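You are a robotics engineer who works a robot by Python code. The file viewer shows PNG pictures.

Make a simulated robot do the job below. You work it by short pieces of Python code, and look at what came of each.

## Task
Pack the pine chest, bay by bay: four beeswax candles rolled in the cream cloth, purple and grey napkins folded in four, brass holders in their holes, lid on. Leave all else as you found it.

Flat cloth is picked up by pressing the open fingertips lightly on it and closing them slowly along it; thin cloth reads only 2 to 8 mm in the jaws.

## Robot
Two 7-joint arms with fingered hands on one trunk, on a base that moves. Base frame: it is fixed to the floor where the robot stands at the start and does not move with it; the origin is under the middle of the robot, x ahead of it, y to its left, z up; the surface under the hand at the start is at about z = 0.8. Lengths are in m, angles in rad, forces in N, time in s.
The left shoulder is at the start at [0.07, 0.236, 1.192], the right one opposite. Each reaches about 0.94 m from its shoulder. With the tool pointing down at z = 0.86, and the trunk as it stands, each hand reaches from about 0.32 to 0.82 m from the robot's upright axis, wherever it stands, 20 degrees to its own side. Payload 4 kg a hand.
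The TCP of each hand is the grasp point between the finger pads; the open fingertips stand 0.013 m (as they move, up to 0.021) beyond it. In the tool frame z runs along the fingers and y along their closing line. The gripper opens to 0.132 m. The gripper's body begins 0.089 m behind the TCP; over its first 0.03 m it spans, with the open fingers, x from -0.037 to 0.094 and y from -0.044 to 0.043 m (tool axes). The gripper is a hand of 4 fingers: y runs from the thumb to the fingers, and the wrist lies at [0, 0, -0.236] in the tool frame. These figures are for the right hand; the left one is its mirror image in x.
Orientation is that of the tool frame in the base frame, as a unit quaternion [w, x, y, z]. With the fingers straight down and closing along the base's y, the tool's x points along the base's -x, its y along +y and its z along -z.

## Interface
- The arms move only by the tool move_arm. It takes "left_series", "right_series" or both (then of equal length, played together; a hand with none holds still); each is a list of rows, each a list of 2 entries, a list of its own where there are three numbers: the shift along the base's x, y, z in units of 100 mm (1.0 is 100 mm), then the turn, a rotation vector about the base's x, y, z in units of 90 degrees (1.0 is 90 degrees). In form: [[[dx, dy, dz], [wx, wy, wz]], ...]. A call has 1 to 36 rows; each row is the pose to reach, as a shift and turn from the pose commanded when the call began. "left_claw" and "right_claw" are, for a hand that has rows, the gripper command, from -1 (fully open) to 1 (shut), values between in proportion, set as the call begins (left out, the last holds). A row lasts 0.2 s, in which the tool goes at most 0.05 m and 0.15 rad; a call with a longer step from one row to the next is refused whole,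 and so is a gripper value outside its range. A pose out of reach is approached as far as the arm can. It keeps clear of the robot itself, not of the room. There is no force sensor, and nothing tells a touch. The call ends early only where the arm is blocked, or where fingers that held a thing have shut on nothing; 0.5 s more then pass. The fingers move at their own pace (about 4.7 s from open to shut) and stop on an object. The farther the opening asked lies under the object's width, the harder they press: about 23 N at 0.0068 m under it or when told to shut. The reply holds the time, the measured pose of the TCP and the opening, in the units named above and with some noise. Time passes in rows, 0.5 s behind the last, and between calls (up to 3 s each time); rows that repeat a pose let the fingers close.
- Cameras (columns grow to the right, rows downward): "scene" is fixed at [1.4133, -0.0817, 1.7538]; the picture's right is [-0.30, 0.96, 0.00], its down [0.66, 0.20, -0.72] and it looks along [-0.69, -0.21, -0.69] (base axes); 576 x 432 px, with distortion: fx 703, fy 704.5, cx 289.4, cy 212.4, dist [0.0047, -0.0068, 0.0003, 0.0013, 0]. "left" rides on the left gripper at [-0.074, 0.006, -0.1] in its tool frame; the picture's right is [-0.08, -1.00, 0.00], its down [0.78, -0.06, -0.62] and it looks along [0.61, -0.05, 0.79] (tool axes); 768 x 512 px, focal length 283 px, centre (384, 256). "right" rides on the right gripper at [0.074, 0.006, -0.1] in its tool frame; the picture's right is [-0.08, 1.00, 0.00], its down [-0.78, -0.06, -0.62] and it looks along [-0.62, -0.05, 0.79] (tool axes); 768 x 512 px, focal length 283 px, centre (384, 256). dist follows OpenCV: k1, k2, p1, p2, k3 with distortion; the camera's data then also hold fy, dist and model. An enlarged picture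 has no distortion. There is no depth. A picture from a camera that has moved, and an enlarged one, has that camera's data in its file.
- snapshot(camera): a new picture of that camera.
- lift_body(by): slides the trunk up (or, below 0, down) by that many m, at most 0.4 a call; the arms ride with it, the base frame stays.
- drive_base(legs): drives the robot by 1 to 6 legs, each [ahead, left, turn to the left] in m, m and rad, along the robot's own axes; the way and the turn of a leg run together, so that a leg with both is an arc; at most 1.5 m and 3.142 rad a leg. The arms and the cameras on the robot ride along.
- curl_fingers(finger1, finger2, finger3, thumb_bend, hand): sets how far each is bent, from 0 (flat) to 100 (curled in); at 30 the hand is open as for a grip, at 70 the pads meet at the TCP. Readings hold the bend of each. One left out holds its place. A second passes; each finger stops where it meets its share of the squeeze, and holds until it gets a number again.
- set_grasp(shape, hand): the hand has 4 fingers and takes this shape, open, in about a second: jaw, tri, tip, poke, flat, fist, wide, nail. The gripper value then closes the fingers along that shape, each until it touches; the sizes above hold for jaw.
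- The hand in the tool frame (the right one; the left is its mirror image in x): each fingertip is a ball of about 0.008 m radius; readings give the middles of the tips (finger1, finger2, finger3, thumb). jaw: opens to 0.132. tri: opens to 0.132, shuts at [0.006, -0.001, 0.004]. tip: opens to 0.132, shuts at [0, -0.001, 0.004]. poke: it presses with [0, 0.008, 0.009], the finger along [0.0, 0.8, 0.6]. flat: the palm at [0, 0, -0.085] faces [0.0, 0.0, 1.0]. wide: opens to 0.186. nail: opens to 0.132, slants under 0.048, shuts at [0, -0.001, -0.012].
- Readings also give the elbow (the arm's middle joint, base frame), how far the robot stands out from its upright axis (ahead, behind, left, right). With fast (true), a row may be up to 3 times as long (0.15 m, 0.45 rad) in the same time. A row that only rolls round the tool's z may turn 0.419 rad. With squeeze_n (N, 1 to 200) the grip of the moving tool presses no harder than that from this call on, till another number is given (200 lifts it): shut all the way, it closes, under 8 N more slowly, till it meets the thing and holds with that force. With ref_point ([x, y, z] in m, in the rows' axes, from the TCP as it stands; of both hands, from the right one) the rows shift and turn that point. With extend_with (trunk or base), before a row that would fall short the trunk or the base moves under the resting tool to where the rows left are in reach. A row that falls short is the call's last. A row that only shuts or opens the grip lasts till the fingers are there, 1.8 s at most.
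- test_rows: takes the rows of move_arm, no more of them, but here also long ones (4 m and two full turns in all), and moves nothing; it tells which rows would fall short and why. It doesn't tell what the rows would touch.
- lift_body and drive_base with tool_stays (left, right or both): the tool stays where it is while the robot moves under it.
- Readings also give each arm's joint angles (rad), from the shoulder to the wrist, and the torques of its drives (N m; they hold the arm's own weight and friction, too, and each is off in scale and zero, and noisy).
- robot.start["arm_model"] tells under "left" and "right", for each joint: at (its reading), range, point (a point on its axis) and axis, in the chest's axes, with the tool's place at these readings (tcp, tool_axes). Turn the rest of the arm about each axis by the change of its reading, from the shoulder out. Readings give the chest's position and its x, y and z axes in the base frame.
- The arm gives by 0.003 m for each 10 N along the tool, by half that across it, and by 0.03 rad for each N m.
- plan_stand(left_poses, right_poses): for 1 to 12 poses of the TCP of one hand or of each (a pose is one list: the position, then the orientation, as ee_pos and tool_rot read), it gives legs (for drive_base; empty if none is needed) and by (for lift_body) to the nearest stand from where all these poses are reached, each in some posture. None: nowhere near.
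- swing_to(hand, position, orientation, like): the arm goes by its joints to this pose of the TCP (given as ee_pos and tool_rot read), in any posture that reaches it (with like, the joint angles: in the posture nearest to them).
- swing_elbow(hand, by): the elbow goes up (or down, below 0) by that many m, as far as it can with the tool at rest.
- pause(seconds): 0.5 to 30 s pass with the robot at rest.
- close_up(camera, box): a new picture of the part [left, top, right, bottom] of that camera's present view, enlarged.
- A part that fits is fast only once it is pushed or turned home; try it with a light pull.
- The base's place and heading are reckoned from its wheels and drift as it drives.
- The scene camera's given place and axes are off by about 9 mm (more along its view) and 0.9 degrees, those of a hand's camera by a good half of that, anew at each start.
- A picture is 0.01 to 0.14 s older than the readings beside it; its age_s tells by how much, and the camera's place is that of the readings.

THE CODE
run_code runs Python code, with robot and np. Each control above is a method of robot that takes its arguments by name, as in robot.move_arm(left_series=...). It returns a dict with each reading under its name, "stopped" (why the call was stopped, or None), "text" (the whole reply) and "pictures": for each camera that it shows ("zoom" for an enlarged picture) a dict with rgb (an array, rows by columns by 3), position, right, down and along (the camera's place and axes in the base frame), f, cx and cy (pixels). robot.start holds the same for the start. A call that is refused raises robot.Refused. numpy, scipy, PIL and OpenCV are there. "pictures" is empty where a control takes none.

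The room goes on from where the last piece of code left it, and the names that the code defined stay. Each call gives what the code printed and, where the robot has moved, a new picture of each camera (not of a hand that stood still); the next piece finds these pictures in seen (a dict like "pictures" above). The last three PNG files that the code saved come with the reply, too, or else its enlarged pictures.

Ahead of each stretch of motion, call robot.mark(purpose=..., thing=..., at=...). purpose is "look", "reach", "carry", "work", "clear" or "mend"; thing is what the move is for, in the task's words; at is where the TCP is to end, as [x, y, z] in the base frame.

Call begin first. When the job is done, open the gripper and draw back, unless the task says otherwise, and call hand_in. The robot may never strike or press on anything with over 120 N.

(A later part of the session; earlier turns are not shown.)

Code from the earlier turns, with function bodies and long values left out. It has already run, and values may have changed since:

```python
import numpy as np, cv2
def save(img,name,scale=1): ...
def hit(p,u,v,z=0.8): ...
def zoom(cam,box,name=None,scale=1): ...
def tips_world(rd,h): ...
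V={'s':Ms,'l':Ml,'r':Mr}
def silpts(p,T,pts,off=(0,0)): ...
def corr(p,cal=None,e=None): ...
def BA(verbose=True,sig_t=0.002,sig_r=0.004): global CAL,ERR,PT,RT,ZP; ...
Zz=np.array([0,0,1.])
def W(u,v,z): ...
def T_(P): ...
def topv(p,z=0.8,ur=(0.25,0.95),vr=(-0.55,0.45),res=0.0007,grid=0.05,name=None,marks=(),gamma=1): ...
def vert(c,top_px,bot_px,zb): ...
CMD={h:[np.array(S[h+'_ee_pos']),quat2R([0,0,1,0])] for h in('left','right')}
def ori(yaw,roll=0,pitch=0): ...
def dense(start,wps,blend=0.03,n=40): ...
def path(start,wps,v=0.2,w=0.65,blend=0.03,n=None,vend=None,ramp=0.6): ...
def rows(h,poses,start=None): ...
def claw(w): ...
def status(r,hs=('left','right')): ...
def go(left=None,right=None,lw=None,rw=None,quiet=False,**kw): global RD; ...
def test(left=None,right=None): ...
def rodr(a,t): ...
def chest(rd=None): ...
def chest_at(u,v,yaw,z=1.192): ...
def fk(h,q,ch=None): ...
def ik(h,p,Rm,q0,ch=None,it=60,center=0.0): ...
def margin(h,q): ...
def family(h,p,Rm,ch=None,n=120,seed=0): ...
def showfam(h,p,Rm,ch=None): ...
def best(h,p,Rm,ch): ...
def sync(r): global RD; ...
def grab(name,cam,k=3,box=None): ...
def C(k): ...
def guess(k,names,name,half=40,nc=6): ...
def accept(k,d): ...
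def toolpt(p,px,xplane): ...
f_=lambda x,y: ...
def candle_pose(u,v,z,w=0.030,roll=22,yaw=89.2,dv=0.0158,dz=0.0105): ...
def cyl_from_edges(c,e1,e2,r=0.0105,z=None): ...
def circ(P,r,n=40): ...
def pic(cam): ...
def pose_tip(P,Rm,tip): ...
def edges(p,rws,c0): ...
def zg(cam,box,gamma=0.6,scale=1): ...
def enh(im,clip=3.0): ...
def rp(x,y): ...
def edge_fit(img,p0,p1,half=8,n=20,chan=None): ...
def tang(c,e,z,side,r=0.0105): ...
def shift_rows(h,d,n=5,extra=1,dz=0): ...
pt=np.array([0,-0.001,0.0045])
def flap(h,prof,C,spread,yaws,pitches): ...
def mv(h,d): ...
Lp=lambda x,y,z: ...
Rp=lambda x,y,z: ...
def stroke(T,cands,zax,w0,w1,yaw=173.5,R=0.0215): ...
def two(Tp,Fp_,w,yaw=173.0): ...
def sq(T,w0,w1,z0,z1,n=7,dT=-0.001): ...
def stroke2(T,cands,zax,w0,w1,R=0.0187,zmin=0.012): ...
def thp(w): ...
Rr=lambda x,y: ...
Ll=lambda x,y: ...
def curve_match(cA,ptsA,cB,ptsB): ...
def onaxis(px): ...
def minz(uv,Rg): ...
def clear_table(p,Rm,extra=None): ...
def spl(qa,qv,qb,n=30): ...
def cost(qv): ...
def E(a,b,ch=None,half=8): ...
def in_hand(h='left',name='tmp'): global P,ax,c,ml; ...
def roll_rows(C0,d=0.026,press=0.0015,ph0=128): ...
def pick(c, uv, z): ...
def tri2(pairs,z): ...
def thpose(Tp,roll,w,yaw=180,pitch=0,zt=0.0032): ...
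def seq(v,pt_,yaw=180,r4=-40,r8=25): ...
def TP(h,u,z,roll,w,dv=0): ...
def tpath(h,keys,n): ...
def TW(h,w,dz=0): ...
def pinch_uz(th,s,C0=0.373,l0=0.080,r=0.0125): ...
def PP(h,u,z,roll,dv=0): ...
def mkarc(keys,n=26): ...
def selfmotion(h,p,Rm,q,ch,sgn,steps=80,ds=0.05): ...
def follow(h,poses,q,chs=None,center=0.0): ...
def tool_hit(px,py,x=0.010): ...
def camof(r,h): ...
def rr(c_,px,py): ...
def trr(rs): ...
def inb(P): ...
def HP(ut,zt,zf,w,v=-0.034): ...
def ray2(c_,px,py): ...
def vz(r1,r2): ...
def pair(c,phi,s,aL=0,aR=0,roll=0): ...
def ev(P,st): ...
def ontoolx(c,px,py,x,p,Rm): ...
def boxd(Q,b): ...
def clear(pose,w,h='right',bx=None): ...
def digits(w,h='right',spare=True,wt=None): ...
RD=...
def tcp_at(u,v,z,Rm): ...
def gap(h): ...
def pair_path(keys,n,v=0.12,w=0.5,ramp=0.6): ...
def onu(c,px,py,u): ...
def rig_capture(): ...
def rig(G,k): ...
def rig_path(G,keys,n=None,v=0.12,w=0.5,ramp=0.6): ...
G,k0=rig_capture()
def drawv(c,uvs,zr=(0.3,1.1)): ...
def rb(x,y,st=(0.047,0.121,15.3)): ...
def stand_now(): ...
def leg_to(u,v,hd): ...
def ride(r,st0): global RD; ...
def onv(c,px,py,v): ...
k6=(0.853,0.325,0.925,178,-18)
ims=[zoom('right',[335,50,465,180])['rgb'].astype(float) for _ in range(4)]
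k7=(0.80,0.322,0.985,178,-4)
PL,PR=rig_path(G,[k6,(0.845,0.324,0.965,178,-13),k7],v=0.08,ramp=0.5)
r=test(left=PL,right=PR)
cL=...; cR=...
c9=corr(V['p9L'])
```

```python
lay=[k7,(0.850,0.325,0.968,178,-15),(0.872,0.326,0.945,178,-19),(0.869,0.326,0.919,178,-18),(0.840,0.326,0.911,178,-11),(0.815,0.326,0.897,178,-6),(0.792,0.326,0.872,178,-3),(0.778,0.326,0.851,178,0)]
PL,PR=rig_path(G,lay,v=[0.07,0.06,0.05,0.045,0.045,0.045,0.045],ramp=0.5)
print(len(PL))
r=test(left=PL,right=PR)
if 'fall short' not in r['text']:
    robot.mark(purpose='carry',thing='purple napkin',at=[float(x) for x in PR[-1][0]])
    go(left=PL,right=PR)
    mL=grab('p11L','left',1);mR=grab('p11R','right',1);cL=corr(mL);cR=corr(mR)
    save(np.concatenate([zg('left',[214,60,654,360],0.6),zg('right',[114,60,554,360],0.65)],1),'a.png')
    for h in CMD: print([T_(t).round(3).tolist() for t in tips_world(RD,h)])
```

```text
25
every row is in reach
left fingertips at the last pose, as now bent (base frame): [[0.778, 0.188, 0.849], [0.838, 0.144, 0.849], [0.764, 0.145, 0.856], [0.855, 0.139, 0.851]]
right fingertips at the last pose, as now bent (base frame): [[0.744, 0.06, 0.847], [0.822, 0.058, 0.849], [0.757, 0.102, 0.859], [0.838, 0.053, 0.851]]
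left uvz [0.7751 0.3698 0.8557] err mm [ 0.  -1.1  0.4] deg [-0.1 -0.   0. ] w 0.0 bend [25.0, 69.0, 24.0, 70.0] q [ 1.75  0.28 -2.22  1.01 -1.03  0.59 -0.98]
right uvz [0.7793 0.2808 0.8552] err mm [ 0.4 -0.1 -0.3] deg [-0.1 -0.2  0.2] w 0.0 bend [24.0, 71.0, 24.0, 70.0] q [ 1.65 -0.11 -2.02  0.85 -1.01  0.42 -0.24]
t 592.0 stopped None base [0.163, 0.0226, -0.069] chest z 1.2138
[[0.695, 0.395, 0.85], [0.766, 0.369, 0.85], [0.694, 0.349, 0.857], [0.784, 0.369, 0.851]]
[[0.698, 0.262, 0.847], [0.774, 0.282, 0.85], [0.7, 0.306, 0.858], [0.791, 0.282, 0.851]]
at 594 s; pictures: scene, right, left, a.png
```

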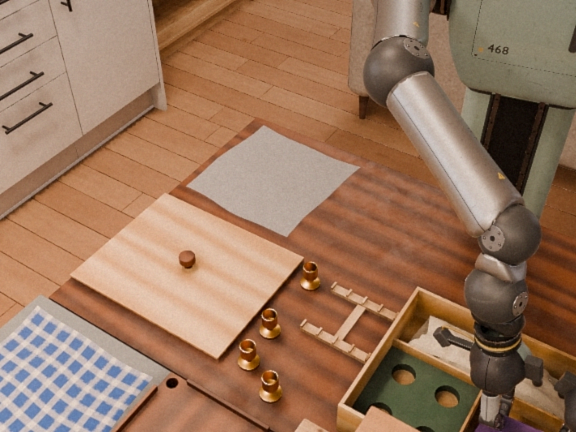

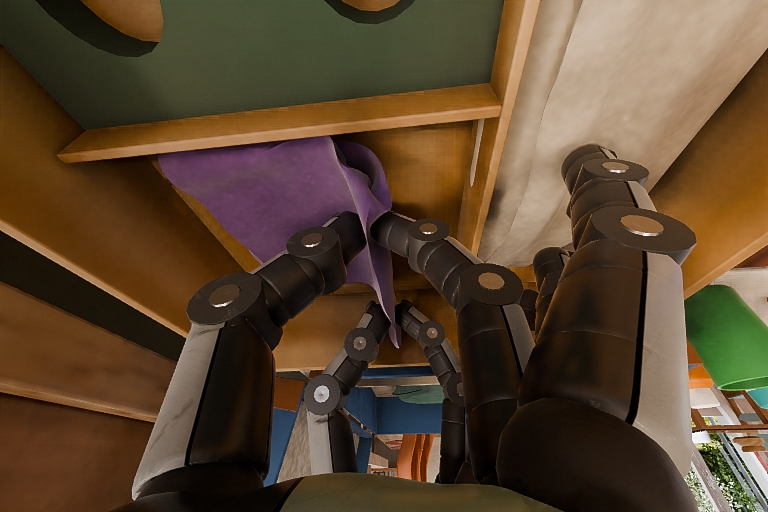

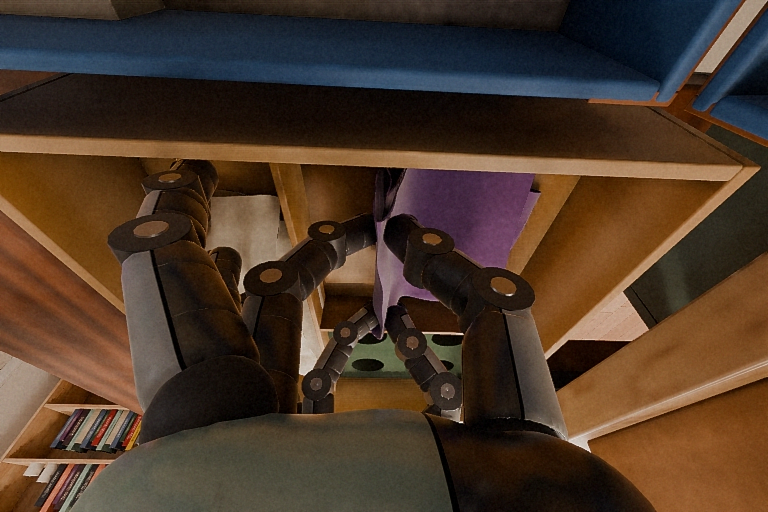

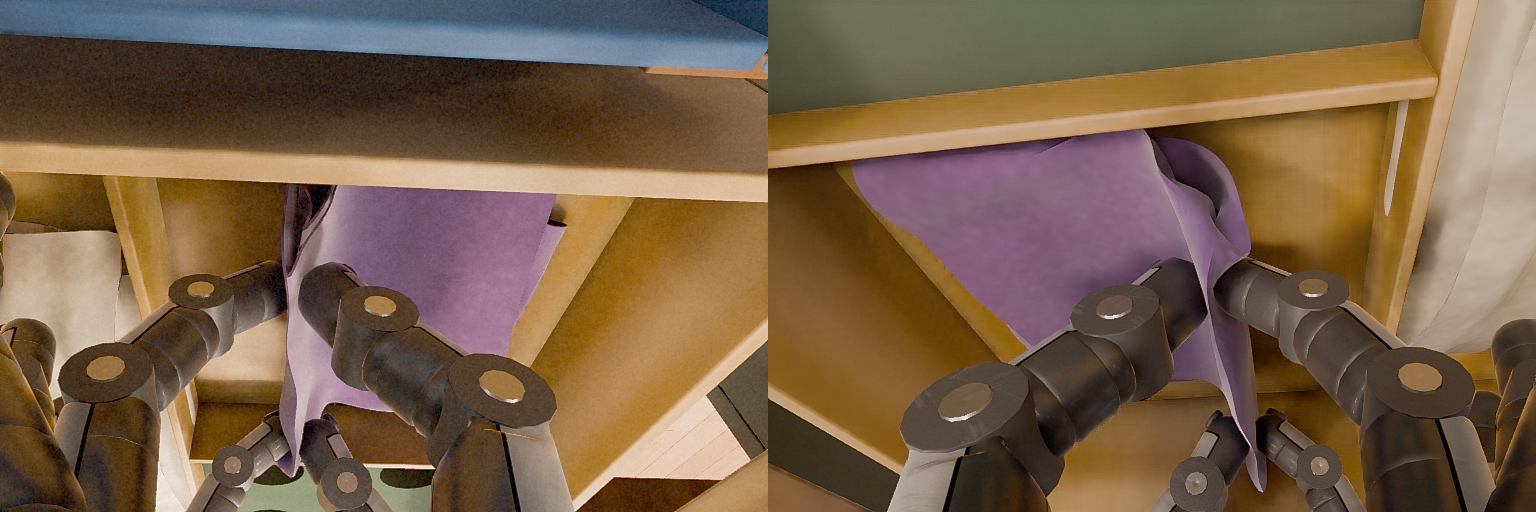

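```python
k8=lay[-1];k9=(0.763,0.326,0.850,178,0)
PL,PR=rig_path(G,[k8,k9],v=0.035,ramp=0.4)
k10=(0.762,0.325,0.925,178,-3)
PL2,PR2=rig_path(G,[k9,(0.754,0.326,0.851,178,0),(0.755,0.326,0.875,178,0),k10],v=[0.012,0.05,0.08],ramp=0.4)
print(len(PL),len(PL2))
r=test(left=PL+PL2,right=PR+PR2)
if 'fall short' not in r['text']:
    go(left=PL,right=PR,quiet=True)
    robot.mark(purpose='clear',thing='purple napkin',at=[float(x) for x in PR2[-1][0]])
    go(left=PL2,right=PR2,lw=0.03,rw=0.03)
    mL=grab('p12L','left',2);mR=grab('p12R','right',2);cL=corr(mL);cR=corr(mR)
    save(np.concatenate([zg('left',[254,60,614,300],0.6),zg('right',[154,60,514,300],0.65)],1),'a.png')
    save(zg('scene',[456,342,576,432],0.8,1),'b.png',1.5)
```

```text
5 12
every row is in reach
left fingertips at the last pose, as now bent (base frame): [[0.762, 0.192, 0.919], [0.823, 0.148, 0.923], [0.748, 0.148, 0.925], [0.839, 0.143, 0.925]]
right fingertips at the last pose, as now bent (base frame): [[0.728, 0.063, 0.917], [0.806, 0.062, 0.923], [0.741, 0.105, 0.929], [0.822, 0.056, 0.926]]
left uvz [0.759  0.3688 0.9287] err mm [ 0.2 -1.  -0.4] deg [ 0.2  0.  -0. ] w 0.03 bend [1.0, 61.0, 1.0, 61.0] q [ 1.91  0.39 -2.17  1.24 -1.07  0.54 -0.91]
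right uvz [0.7628 0.2798 0.9295] err mm [ 0.1 -0.1 -0.1] deg [-0.1  0.3 -0.1] w 0.0308 bend [2.0, 61.0, 1.0, 61.0] q [ 1.8  -0.03 -1.94  1.08 -1.08  0.36 -0.13]
t 603.4 stopped None base [0.163, 0.0226, -0.069] chest z 1.2131
at 603 s; pictures: scene, right, left, a.png, b.png
```

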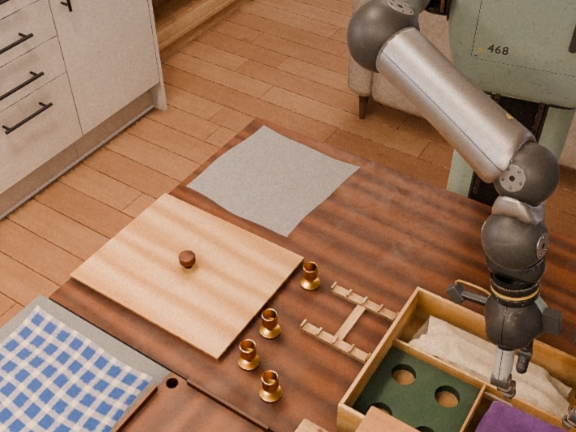

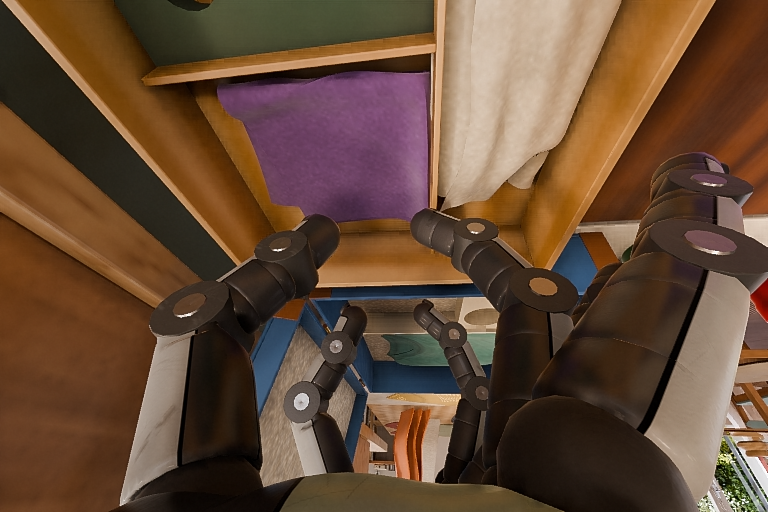

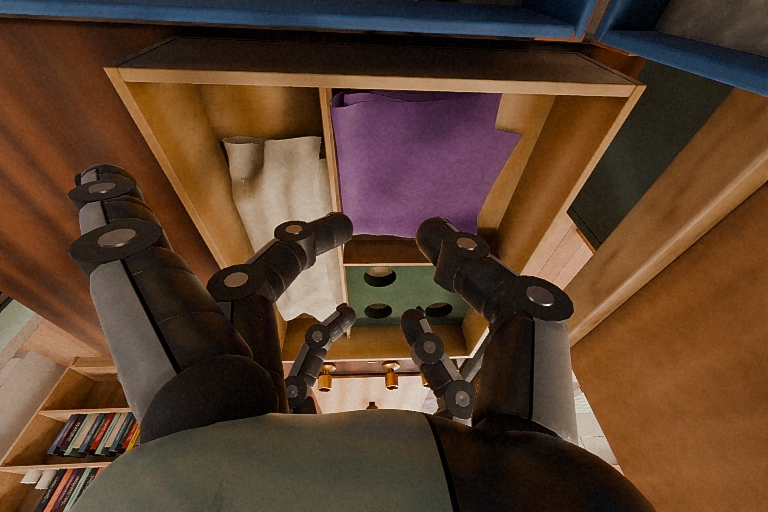

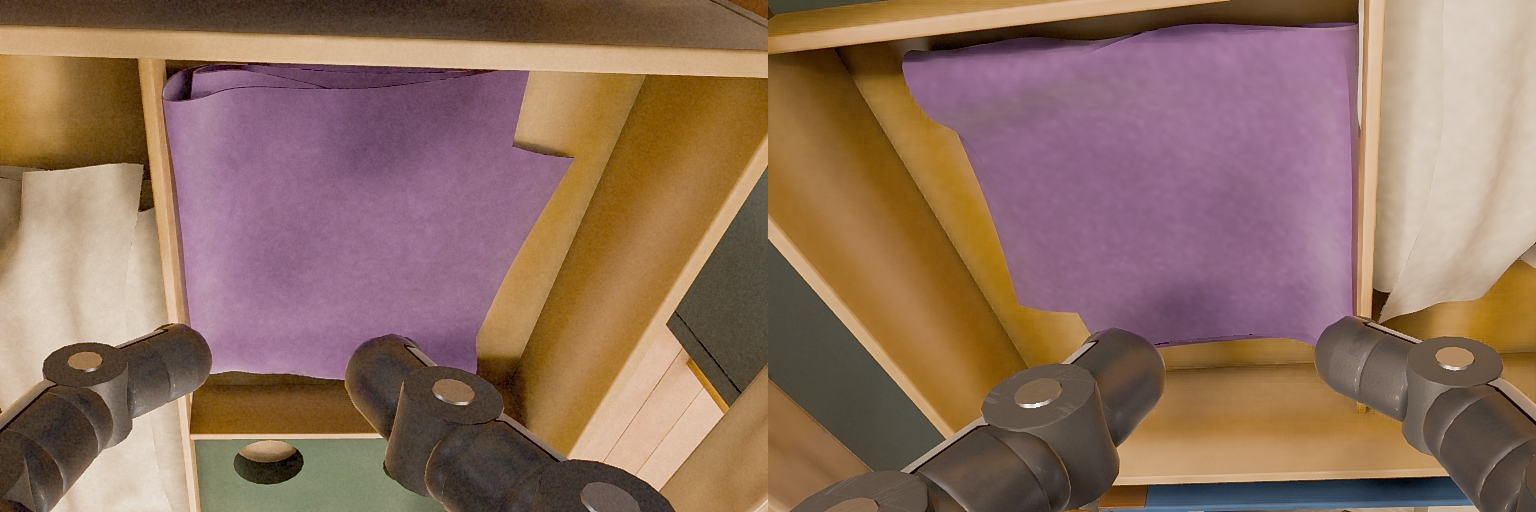

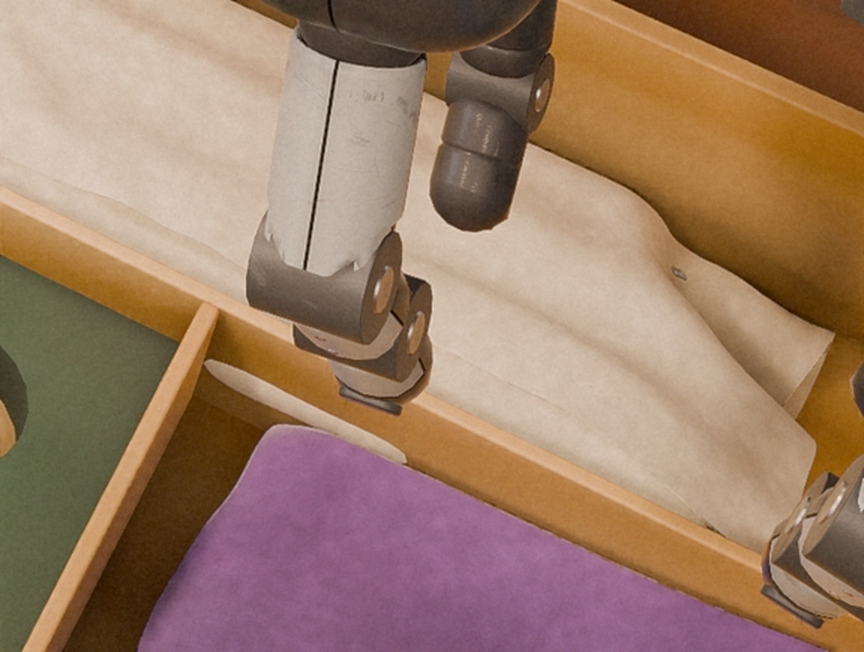

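```python
mL=grab('p12L','left',3);mR=grab('p12R','right',3);cL=corr(mL);cR=corr(mR)
a=topv(cL,0.809,(0.71,0.91),(0.23,0.43),res=0.00028,gamma=0.6,grid=0.02)
b=topv(cR,0.809,(0.71,0.91),(0.23,0.43),res=0.00028,gamma=0.6,grid=0.02)
save(np.concatenate([a,b],1),'a.png')
save(zg('left',[320,80,540,190],0.5),'b.png',2)
```

```text
at 603 s; pictures: a.png, b.png
```

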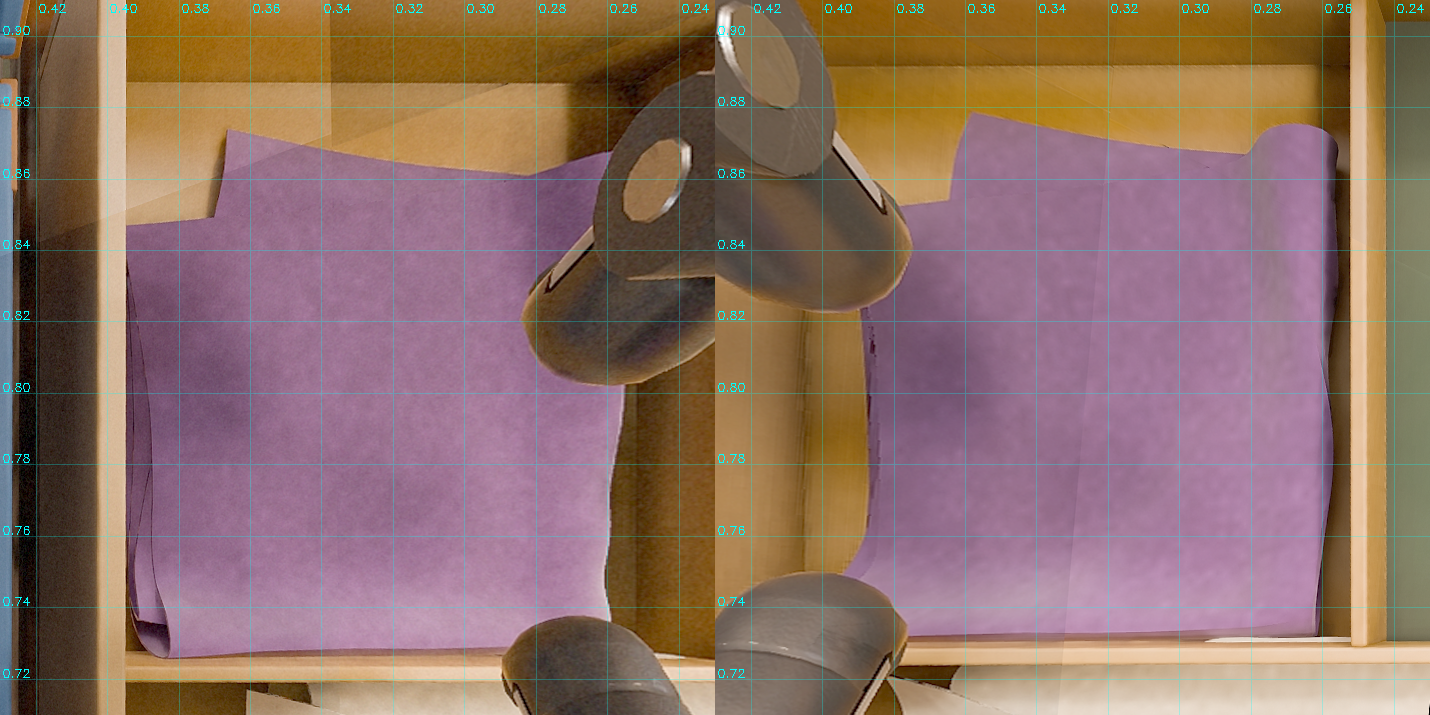

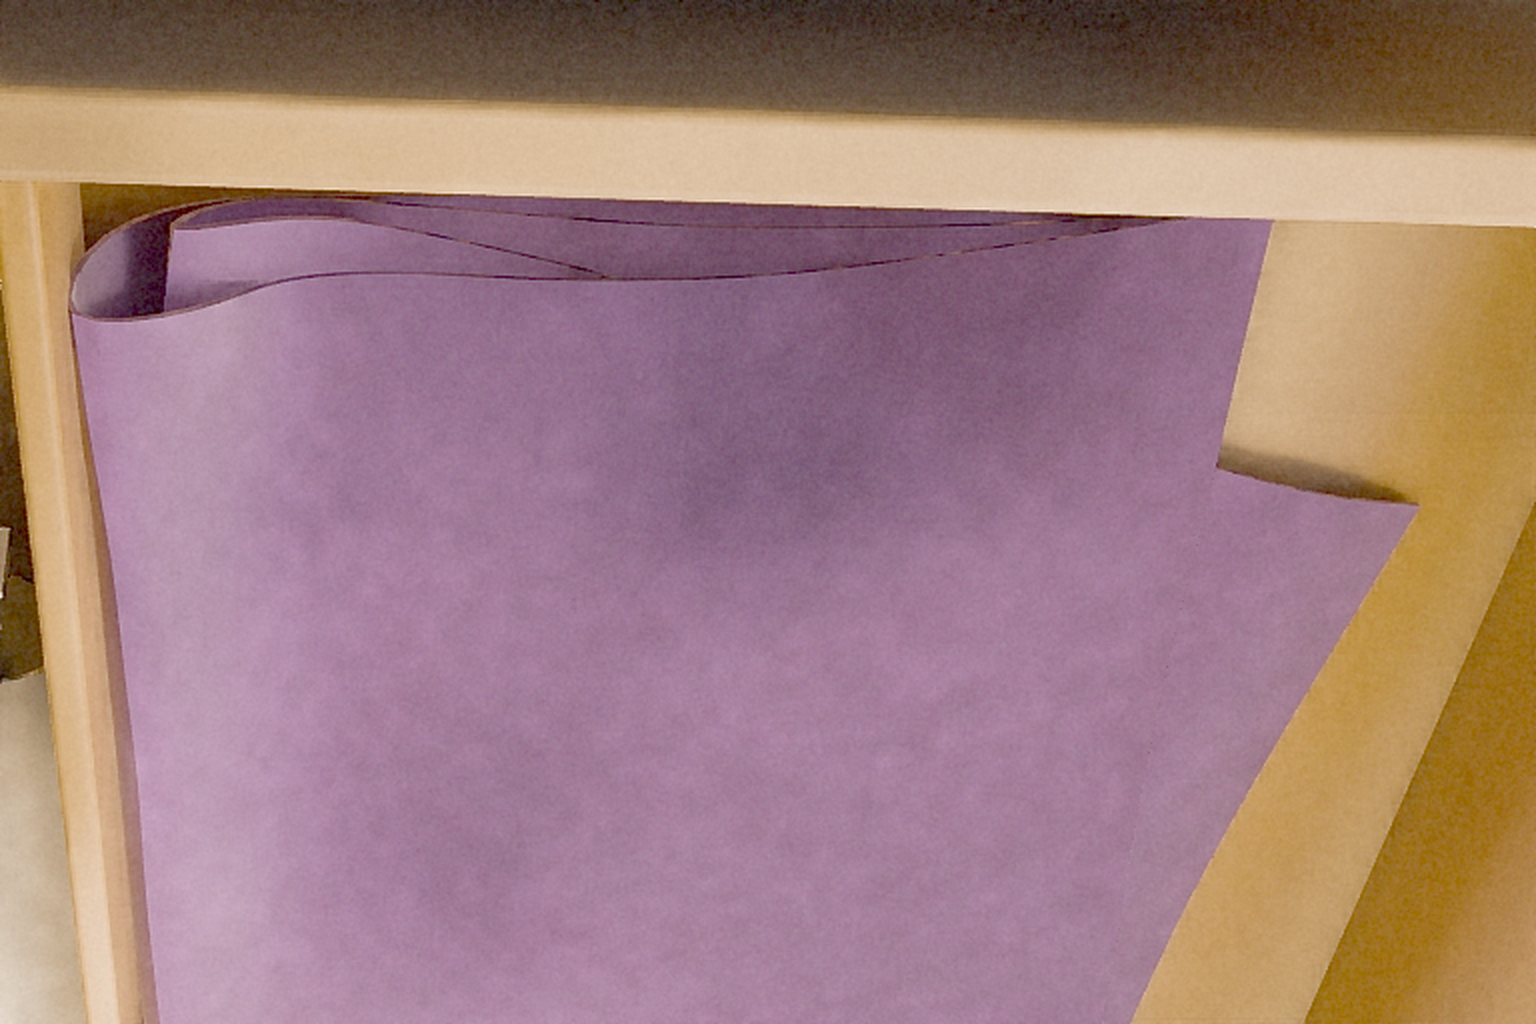

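```python
S2=(0.15,0.0665,12,1.213)
print('pinch',[(a,ev(pair((0.456,-0.326,0.809),87,0.207,a,b),S2)) for a,b in [(0,0),(10,0),(20,0),(20,-10)]])
print('lifted',[(a,ev(pair((0.47,-0.326,0.945),87,0.207,a,b),S2)) for a,b in [(10,0),(20,0)]])
for v in (-0.2,-0.1,0,0.1,0.2,0.25):
    print(v,'carry',list(ev(pair((0.56,v,0.945),90,0.207,12,0),S2).values()),'end',list(ev(pair((0.44,v,0.82),90,0.207,12,0),S2).values()),
      'f2_0',list(ev(pair((0.525,v,0.81),0,0.088,9,14),S2).values()),list(ev(pair((0.525,v,0.96),0,0.088,9,14),S2).values()),
      'f2_180',list(ev(pair((0.525,v,0.81),180,0.088,14,9),S2).values()),list(ev(pair((0.525,v,0.96),180,0.088,14,9),S2).values()))
for st in [(0.15,0.0665,-25,1.213),(0.15,0.0665,-35,1.213),(0.12,0.0,-25,1.213),(0.1,-0.05,-20,1.213)]:
    print(st,'p0',list(ev(pair((0.456,-0.326,0.809),-3.5,0.207,0,0),st).values()),list(ev(pair((0.456,-0.326,0.945),-3.5,0.207,0,0),st).values()),'lay',list(ev(pair((0.465,-0.14,0.82),-3.5,0.207,0,0),st).values()),
      'f2',list(ev(pair((0.465,-0.22,0.81),87,0.088,14,9),st).values()),list(ev(pair((0.48,-0.22,1.0),87,0.088,14,9),st).values()))
save(np.zeros((8,8,3),np.uint8),'n.png')
```

```text
pinch [(0, {'left': -0.11, 'right': 0.33}), (10, {'left': -0.07, 'right': 0.33}), (20, {'left': -0.08, 'right': 0.33}), (20, {'left': -0.08, 'right': 0.24})]
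lifted [(10, {'left': -0.13, 'right': 0.24}), (20, {'left': -0.07, 'right': 0.24})]
-0.2 carry [0.09, -0.06] end [0.05, -0.0] f2_0 [-0.11, -0.04] [-0.12, -0.09] f2_180 [-0.1, 0.08] [-0.11, 0.02]
-0.1 carry [0.38, 0.02] end [0.33, -0.03] f2_0 [-0.04, -0.04] [-0.04, -0.09] f2_180 [-0.04, 0.17] [-0.05, 0.03]
0 carry [0.36, 0.02] end [0.27, -0.04] f2_0 [0.08, -0.0] [0.12, -0.05] f2_180 [0.06, 0.25] [0.13, 0.19]
0.1 carry [0.3, 0.18] end [0.16, -0.0] f2_0 [0.34, 0.19] [0.36, 0.08] f2_180 [0.22, 0.31] [0.21, 0.28]
0.2 carry [0.22, 0.26] end [0.15, 0.22] f2_0 [0.32, 0.17] [0.3, 0.25] f2_180 [0.19, 0.33] [0.02, 0.34]
0.25 carry [0.17, 0.29] end [0.19, 0.31] f2_0 [0.31, 0.11] [0.27, 0.17] f2_180 [0.14, 0.3] [-0.01, 0.33]
(0.15, 0.0665, -25, 1.213) p0 [-0.03, 0.12] [-0.02, 0.02] lay [0.29, 0.07] f2 [0.35, 0.26] [0.36, 0.16]
(0.15, 0.0665, -35, 1.213) p0 [0.17, 0.18] [0.18, 0.11] lay [0.28, 0.2] f2 [0.33, 0.3] [0.32, 0.24]
(0.12, 0.0, -25, 1.213) p0 [0.14, 0.18] [0.15, 0.03] lay [0.28, 0.22] f2 [0.34, 0.3] [0.33, 0.24]
(0.1, -0.05, -20, 1.213) p0 [0.18, 0.15] [0.19, -0.0] lay [0.28, 0.29] f2 [0.35, 0.3] [0.3, 0.26]
at 603 s; pictures: n.png
```

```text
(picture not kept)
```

```python
for st in [(0.15,0.0665,-42,1.213),(0.12,0.02,-35,1.213),(0.10,-0.02,-30,1.213),(0.08,-0.05,-28,1.213),(0.06,-0.1,-25,1.213),(0.046,-0.154,-19,1.213)]:
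    print(st,'p0',list(ev(pair((0.456,-0.326,0.809),-3.5,0.207,0,0),st).values()),list(ev(pair((0.46,-0.326,0.945),-3.5,0.207,0,0),st).values()),'lay',list(ev(pair((0.47,-0.14,0.82),-3.5,0.207,0,0),st).values()),
      'f2',list(ev(pair((0.47,-0.225,0.81),87,0.088,14,9),st).values()),list(ev(pair((0.5,-0.22,1.01),87,0.088,14,9),st).values()))
save(np.zeros((8,8,3),np.uint8),'n.png')
```

```text
(0.15, 0.0665, -42, 1.213) p0 [0.26, 0.22] [0.26, 0.18] lay [0.25, 0.29] f2 [0.31, 0.32] [0.27, 0.29]
(0.12, 0.02, -35, 1.213) p0 [0.26, 0.22] [0.27, 0.19] lay [0.26, 0.29] f2 [0.32, 0.32] [0.27, 0.29]
(0.1, -0.02, -30, 1.213) p0 [0.27, 0.23] [0.28, 0.17] lay [0.26, 0.29] f2 [0.33, 0.32] [0.27, 0.29]
(0.08, -0.05, -28, 1.213) p0 [0.28, 0.24] [0.28, 0.2] lay [0.25, 0.29] f2 [0.33, 0.33] [0.25, 0.3]
(0.06, -0.1, -25, 1.213) p0 [0.29, 0.26] [0.28, 0.22] lay [0.24, 0.21] f2 [0.32, 0.33] [0.22, 0.32]
(0.046, -0.154, -19, 1.213) p0 [0.3, 0.26] [0.28, 0.21] lay [0.25, 0.15] f2 [0.32, 0.34] [0.21, 0.33]
at 603 s; pictures: n.png
```

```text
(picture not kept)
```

```python
robot.mark(purpose='reach',thing='grey napkin',at=[float(x) for x in W(0.353,-0.32,0.813)])
r=robot.drive_base(legs=[leg_to(0.12,0.02,-35)]);print(r['stopped']);sync(r);status(RD);print(stand_now())
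G,k0=rig_capture();print(np.round(k0,3))
H=pair((0.456,-0.326,0.864),-3.5,0.207,0,0)
PL=path(CMD['left'],[H['left']],v=0.14,w=0.45,n=17)
PR=path(CMD['right'],[H['right']],v=0.14,w=0.45,n=17)
print('min tip z over lid',[round(min(T_(p+Rm@np.array([x,y,z]))[2] for x,y,z in [(0,0,0.013),(0.023,0.1,-0.004),(-0.023,0.1,-0.004)]),3) for p,Rm in PR])
r=test(left=PL,right=PR)
if 'fall short' not in r['text']:
    go(left=PL,right=PR)
save(zg('scene',[150,90,420,300],0.9,1),'b.png',1.5)
```

```text
None
left uvz [ 0.7529 -0.2287  0.9289] err mm [0. 0. 0.] deg [0. 0. 0.] w 0.03 bend [1.0, 61.0, 1.0, 61.0] q [ 1.91  0.39 -2.17  1.24 -1.07  0.54 -0.91]
right uvz [ 0.6896 -0.2911  0.9292] err mm [0. 0. 0.] deg [0. 0. 0.] w 0.0308 bend [2.0, 61.0, 1.0, 61.0] q [ 1.8  -0.03 -1.94  1.08 -1.08  0.36 -0.13]
t 606.1 stopped None base [0.1205, -0.0153, -0.906] chest z 1.2129
(np.float64(0.12004928590456751), np.float64(0.01850699742809212), np.float64(-35.909976238852586))
[  0.722  -0.261   0.925 130.2     0.   ]
min tip z over lid [np.float64(0.916), np.float64(0.914), np.float64(0.911), np.float64(0.906), np.float64(0.902), np.float64(0.897), np.float64(0.893), np.float64(0.888), np.float64(0.884), np.float64(0.879), np.float64(0.875), np.float64(0.87), np.float64(0.866), np.float64(0.861), np.float64(0.858), np.float64(0.856), np.float64(0.855)]
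every row is in reach
left fingertips at the last pose, as now bent (base frame): [[0.502, -0.383, 0.88], [0.454, -0.451, 0.863], [0.459, -0.368, 0.88], [0.438, -0.496, 0.865]]
right fingertips at the last pose, as now bent (base frame): [[0.263, -0.3, 0.88], [0.259, -0.382, 0.863], [0.307, -0.315, 0.879], [0.243, -0.427, 0.864]]
left uvz [ 0.5594 -0.3307  0.8689] err mm [0.1 0.6 0.4] deg [-0.   0.1 -0.1] w 0.03 bend [1.0, 61.0, 1.0, 61.0] q [ 1.87 -0.03 -2.17  1.38 -1.02  0.41 -1.15]
right uvz [ 0.3526 -0.3184  0.8684] err mm [-0.1  0.2 -0.1] deg [0.2 0.  0.2] w 0.0308 bend [2.0, 61.0, 1.0, 61.0] q [ 1.84  0.57 -2.    2.27 -1.21 -0.    1.08]
t 610.6 stopped None base [0.1205, -0.0152, -0.906] chest z 1.2132
at 611 s; pictures: scene, right, left, b.png
```

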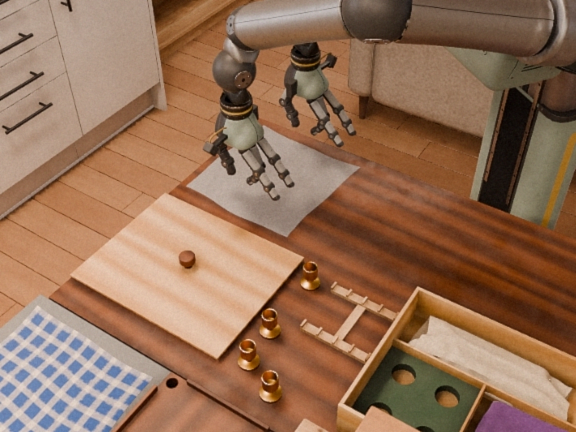

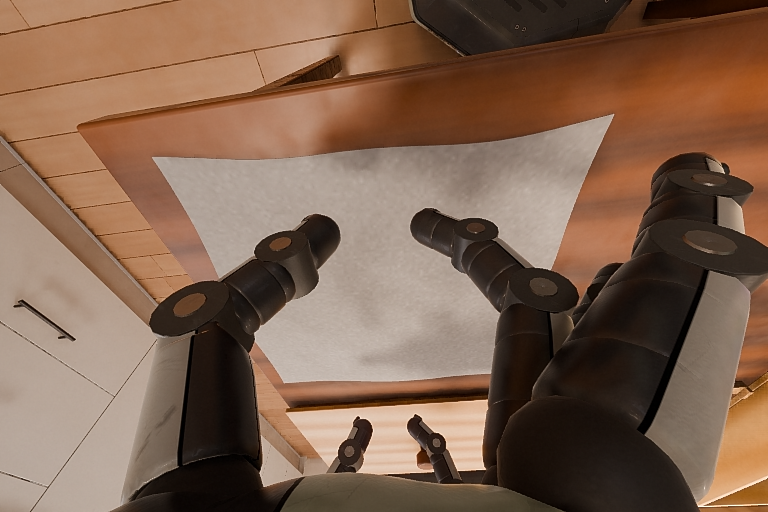

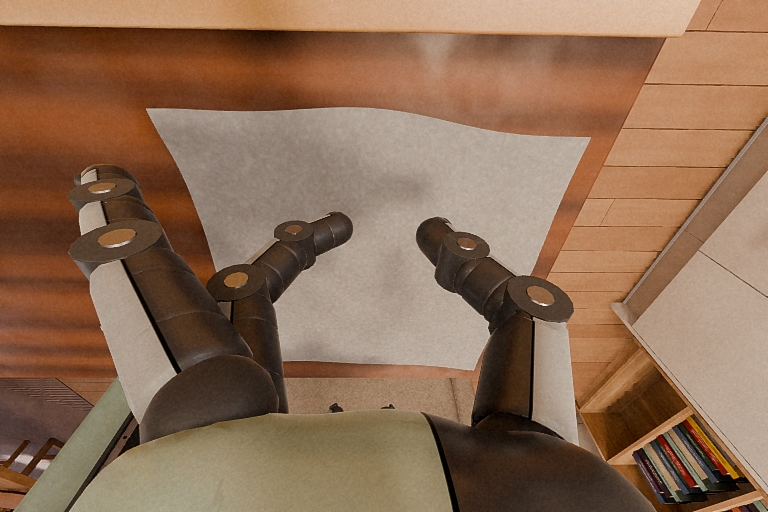

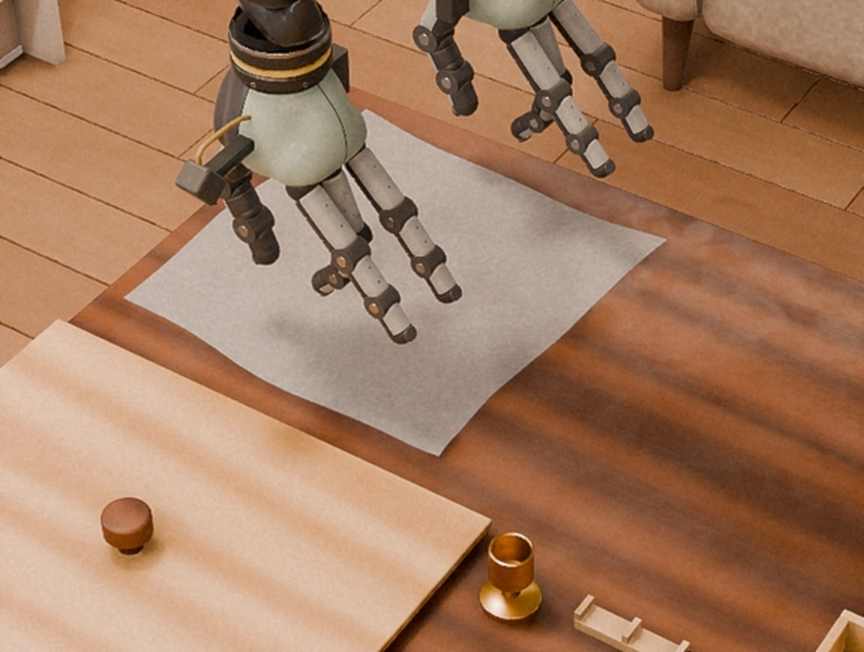

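```python
mL=grab('g1L','left',1);mR=grab('g1R','right',1);cL=corr(mL);cR=corr(mR)
for n,c,pts in [('R',cR,[(152,157),(614,114),(284,382),(380,147)]),('L',cL,[(146,109),(591,137),(473,369),(380,108)])]:
    print(n,[T_(hit(c,a,b,0.8)).round(4).tolist() for a,b in pts])
a=topv(cL,0.8,(0.28,0.65),(-0.51,-0.15),res=0.0005,gamma=0.9,marks=[(0.353,-0.319),(0.559,-0.332)])
b=topv(cR,0.8,(0.28,0.65),(-0.51,-0.15),res=0.0005,gamma=0.9,marks=[(0.353,-0.319),(0.559,-0.332)])
save(np.concatenate([a,b],1),'a.png')
```

```text
R [[0.3247, -0.4495, 0.8], [0.3361, -0.1875, 0.8], [0.5853, -0.4627, 0.8], [0.3367, -0.3154, 0.8]]
L [[0.5993, -0.1961, 0.8], [0.5874, -0.4558, 0.8], [0.3282, -0.4384, 0.8], [0.6015, -0.3284, 0.8]]
at 611 s; pictures: a.png
```

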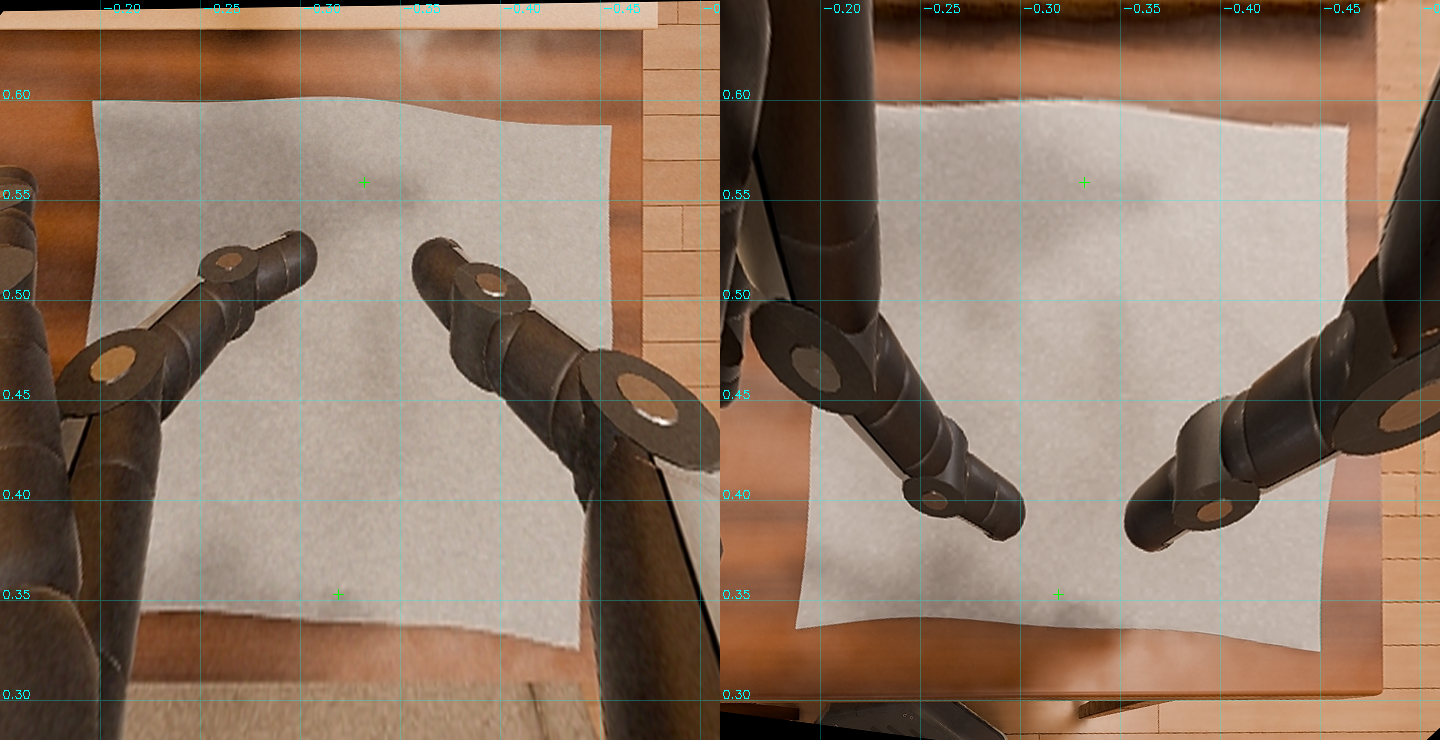

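```python
Rg=ori(87.5)
gL=tcp_at(0.579,-0.327,0.8127,Rg);gR=tcp_at(0.359,-0.320,0.8127,Rg)
PL=path(CMD['left'],[(gL[0]+0.018*Zz,Rg),gL],v=0.09,vend=(0.02,0.008),n=8,blend=0.01)
PR=path(CMD['right'],[(gR[0]+0.018*Zz,Rg),gR],v=0.09,vend=(0.02,0.008),n=8,blend=0.01)
r=test(left=PL,right=PR)
if 'fall short' not in r['text']:
    robot.mark(purpose='reach',thing='grey napkin',at=[float(x) for x in gR[0]])
    go(left=PL,right=PR)
    for h in CMD: print(RD[h+'_fingertips'],[T_(t) for t in tips_world(RD,h)[[1,3]]])
    save(np.concatenate([zg('left',[264,160,504,320],0.8),zg('right',[264,160,504,320],0.8)],1),'a.png')
```

```text
every row is in reach
left fingertips at the last pose, as now bent (base frame): [[0.521, -0.382, 0.825], [0.474, -0.451, 0.808], [0.477, -0.369, 0.824], [0.459, -0.496, 0.809]]
right fingertips at the last pose, as now bent (base frame): [[0.267, -0.301, 0.825], [0.264, -0.384, 0.808], [0.311, -0.316, 0.824], [0.249, -0.429, 0.809]]
left uvz [ 0.5791 -0.3252  0.8135] err mm [0.  0.8 0.8] deg [-0.2 -0.  -0.1] w 0.03 bend [1.0, 61.0, 1.0, 61.0] q [ 1.77 -0.04 -2.23  1.3  -0.97  0.35 -1.18]
right uvz [ 0.3594 -0.3188  0.8144] err mm [0.3 0.2 1.7] deg [ 0.  -0.2  0.2] w 0.0316 bend [2.0, 61.0, 1.0, 60.0] q [ 1.72  0.53 -2.06  2.17 -1.16 -0.12  1.  ]
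t 612.6 stopped None base [0.1205, -0.0152, -0.906] chest z 1.2133
[[-0.0226, 0.1036, -0.0122], [0.0003, 0.0224, 0.0048], [0.023, 0.1023, -0.0116], [-0.0005, -0.025, 0.0034]] [array([ 0.5798, -0.3028,  0.8086]), array([ 0.5784, -0.3502,  0.8102])]
[[0.0226, 0.1019, -0.0118], [-0.0003, 0.0223, 0.0048], [-0.0228, 0.1026, -0.0109], [0.0002, -0.0255, 0.0031]] [array([ 0.3606, -0.2965,  0.8096]), array([ 0.3582, -0.3443,  0.8113])]
at 613 s; pictures: scene, right, left, a.png
```

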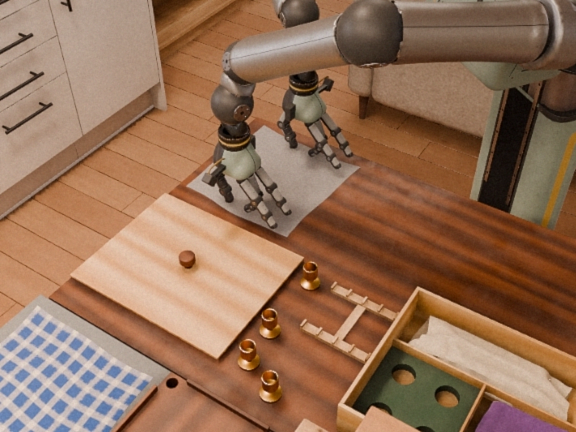

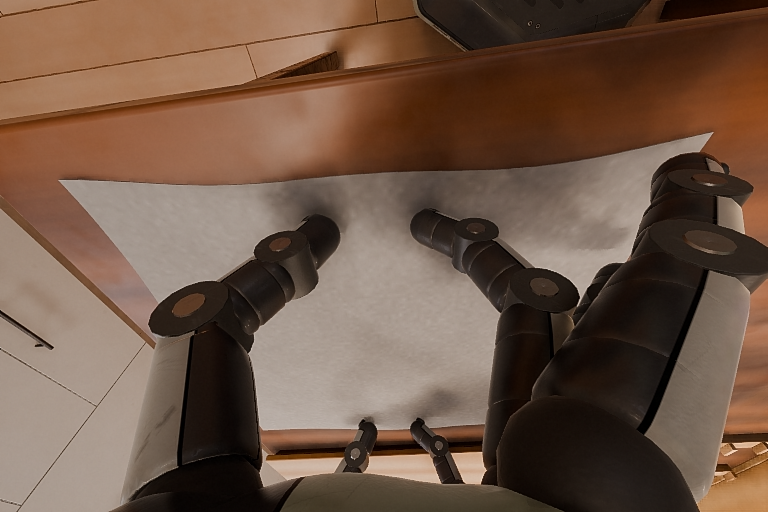

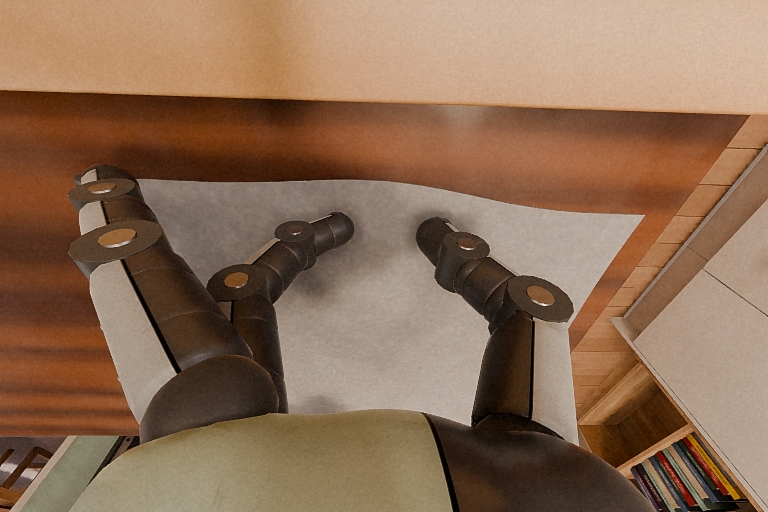

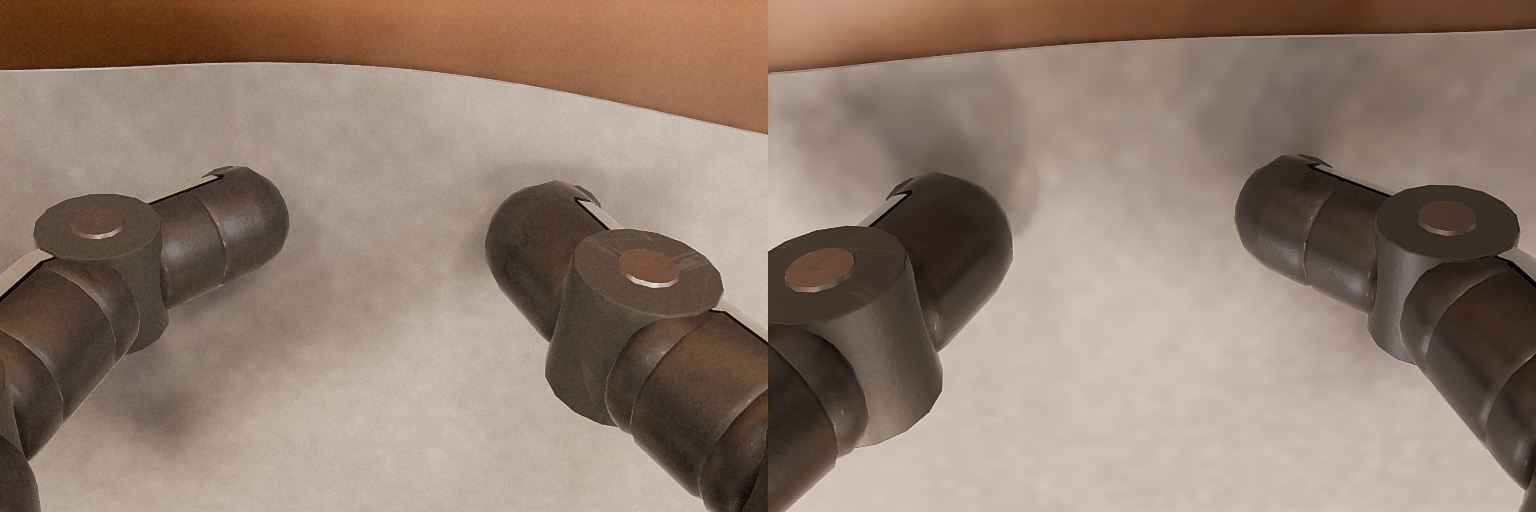

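```python
gL=tcp_at(0.579,-0.3275,0.8107,Rg)
go(left=[gL])
eL=(np.array(RD['left_ee_pos'])-gL[0])[2];print(eL)
if eL>0.0016:
    robot.mark(purpose='work',thing='grey napkin',at=[float(x) for x in gR[0]])
    go(left=[gL]*7,right=[gR]*7,lw=0,rw=0,squeeze_n=12)
    for h in CMD: print(gap(h),RD[h+'_fingertips'],[T_(t) for t in tips_world(RD,h)[[1,3]]])
save(np.concatenate([zg('left',[264,140,504,300],0.8),zg('right',[264,140,504,300],0.8)],1),'a.png')
```

```text
left uvz [ 0.5792 -0.3258  0.8131] err mm [0.2 0.7 2.4] deg [-0.1 -0.1 -0.1] w 0.0308 bend [1.0, 61.0, 1.0, 61.0] q [ 1.77 -0.04 -2.23  1.29 -0.97  0.36 -1.19]
t 613.0 stopped None base [0.1205, -0.0152, -0.906] chest z 1.2131
0.0024000000000000687
left uvz [ 0.5792 -0.3284  0.8146] err mm [ 0.1 -1.9  3.9] deg [-0.6 -0.1 -0.3] w 0.0 bend [21.0, 70.0, 21.0, 70.0] q [ 1.77 -0.04 -2.22  1.29 -0.96  0.35 -1.18]
right uvz [ 0.3594 -0.3184  0.815 ] err mm [0.3 0.6 2.3] deg [ 0.  -0.2  0.2] w 0.0 bend [26.0, 71.0, 17.0, 70.0] q [ 1.72  0.53 -2.06  2.17 -1.16 -0.12  1.  ]
t 616.9 stopped None base [0.1205, -0.0152, -0.906] chest z 1.213
0.0157 [[-0.0232, 0.0824, 0.0009], [0.0003, 0.0062, 0.0065], [0.0231, 0.0832, 0.0019], [0.001, -0.0094, 0.0047]] [array([ 0.5792, -0.3222,  0.808 ]), array([ 0.5777, -0.3378,  0.81  ])]
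0.0169 [[0.0224, 0.0778, 0.004], [0.0004, 0.006, 0.0057], [-0.0234, 0.0856, -0.0006], [-0.0003, -0.0108, 0.0038]] [array([ 0.3592, -0.3124,  0.8093]), array([ 0.3593, -0.3292,  0.8112])]
at 617 s; pictures: scene, right, left, a.png
```

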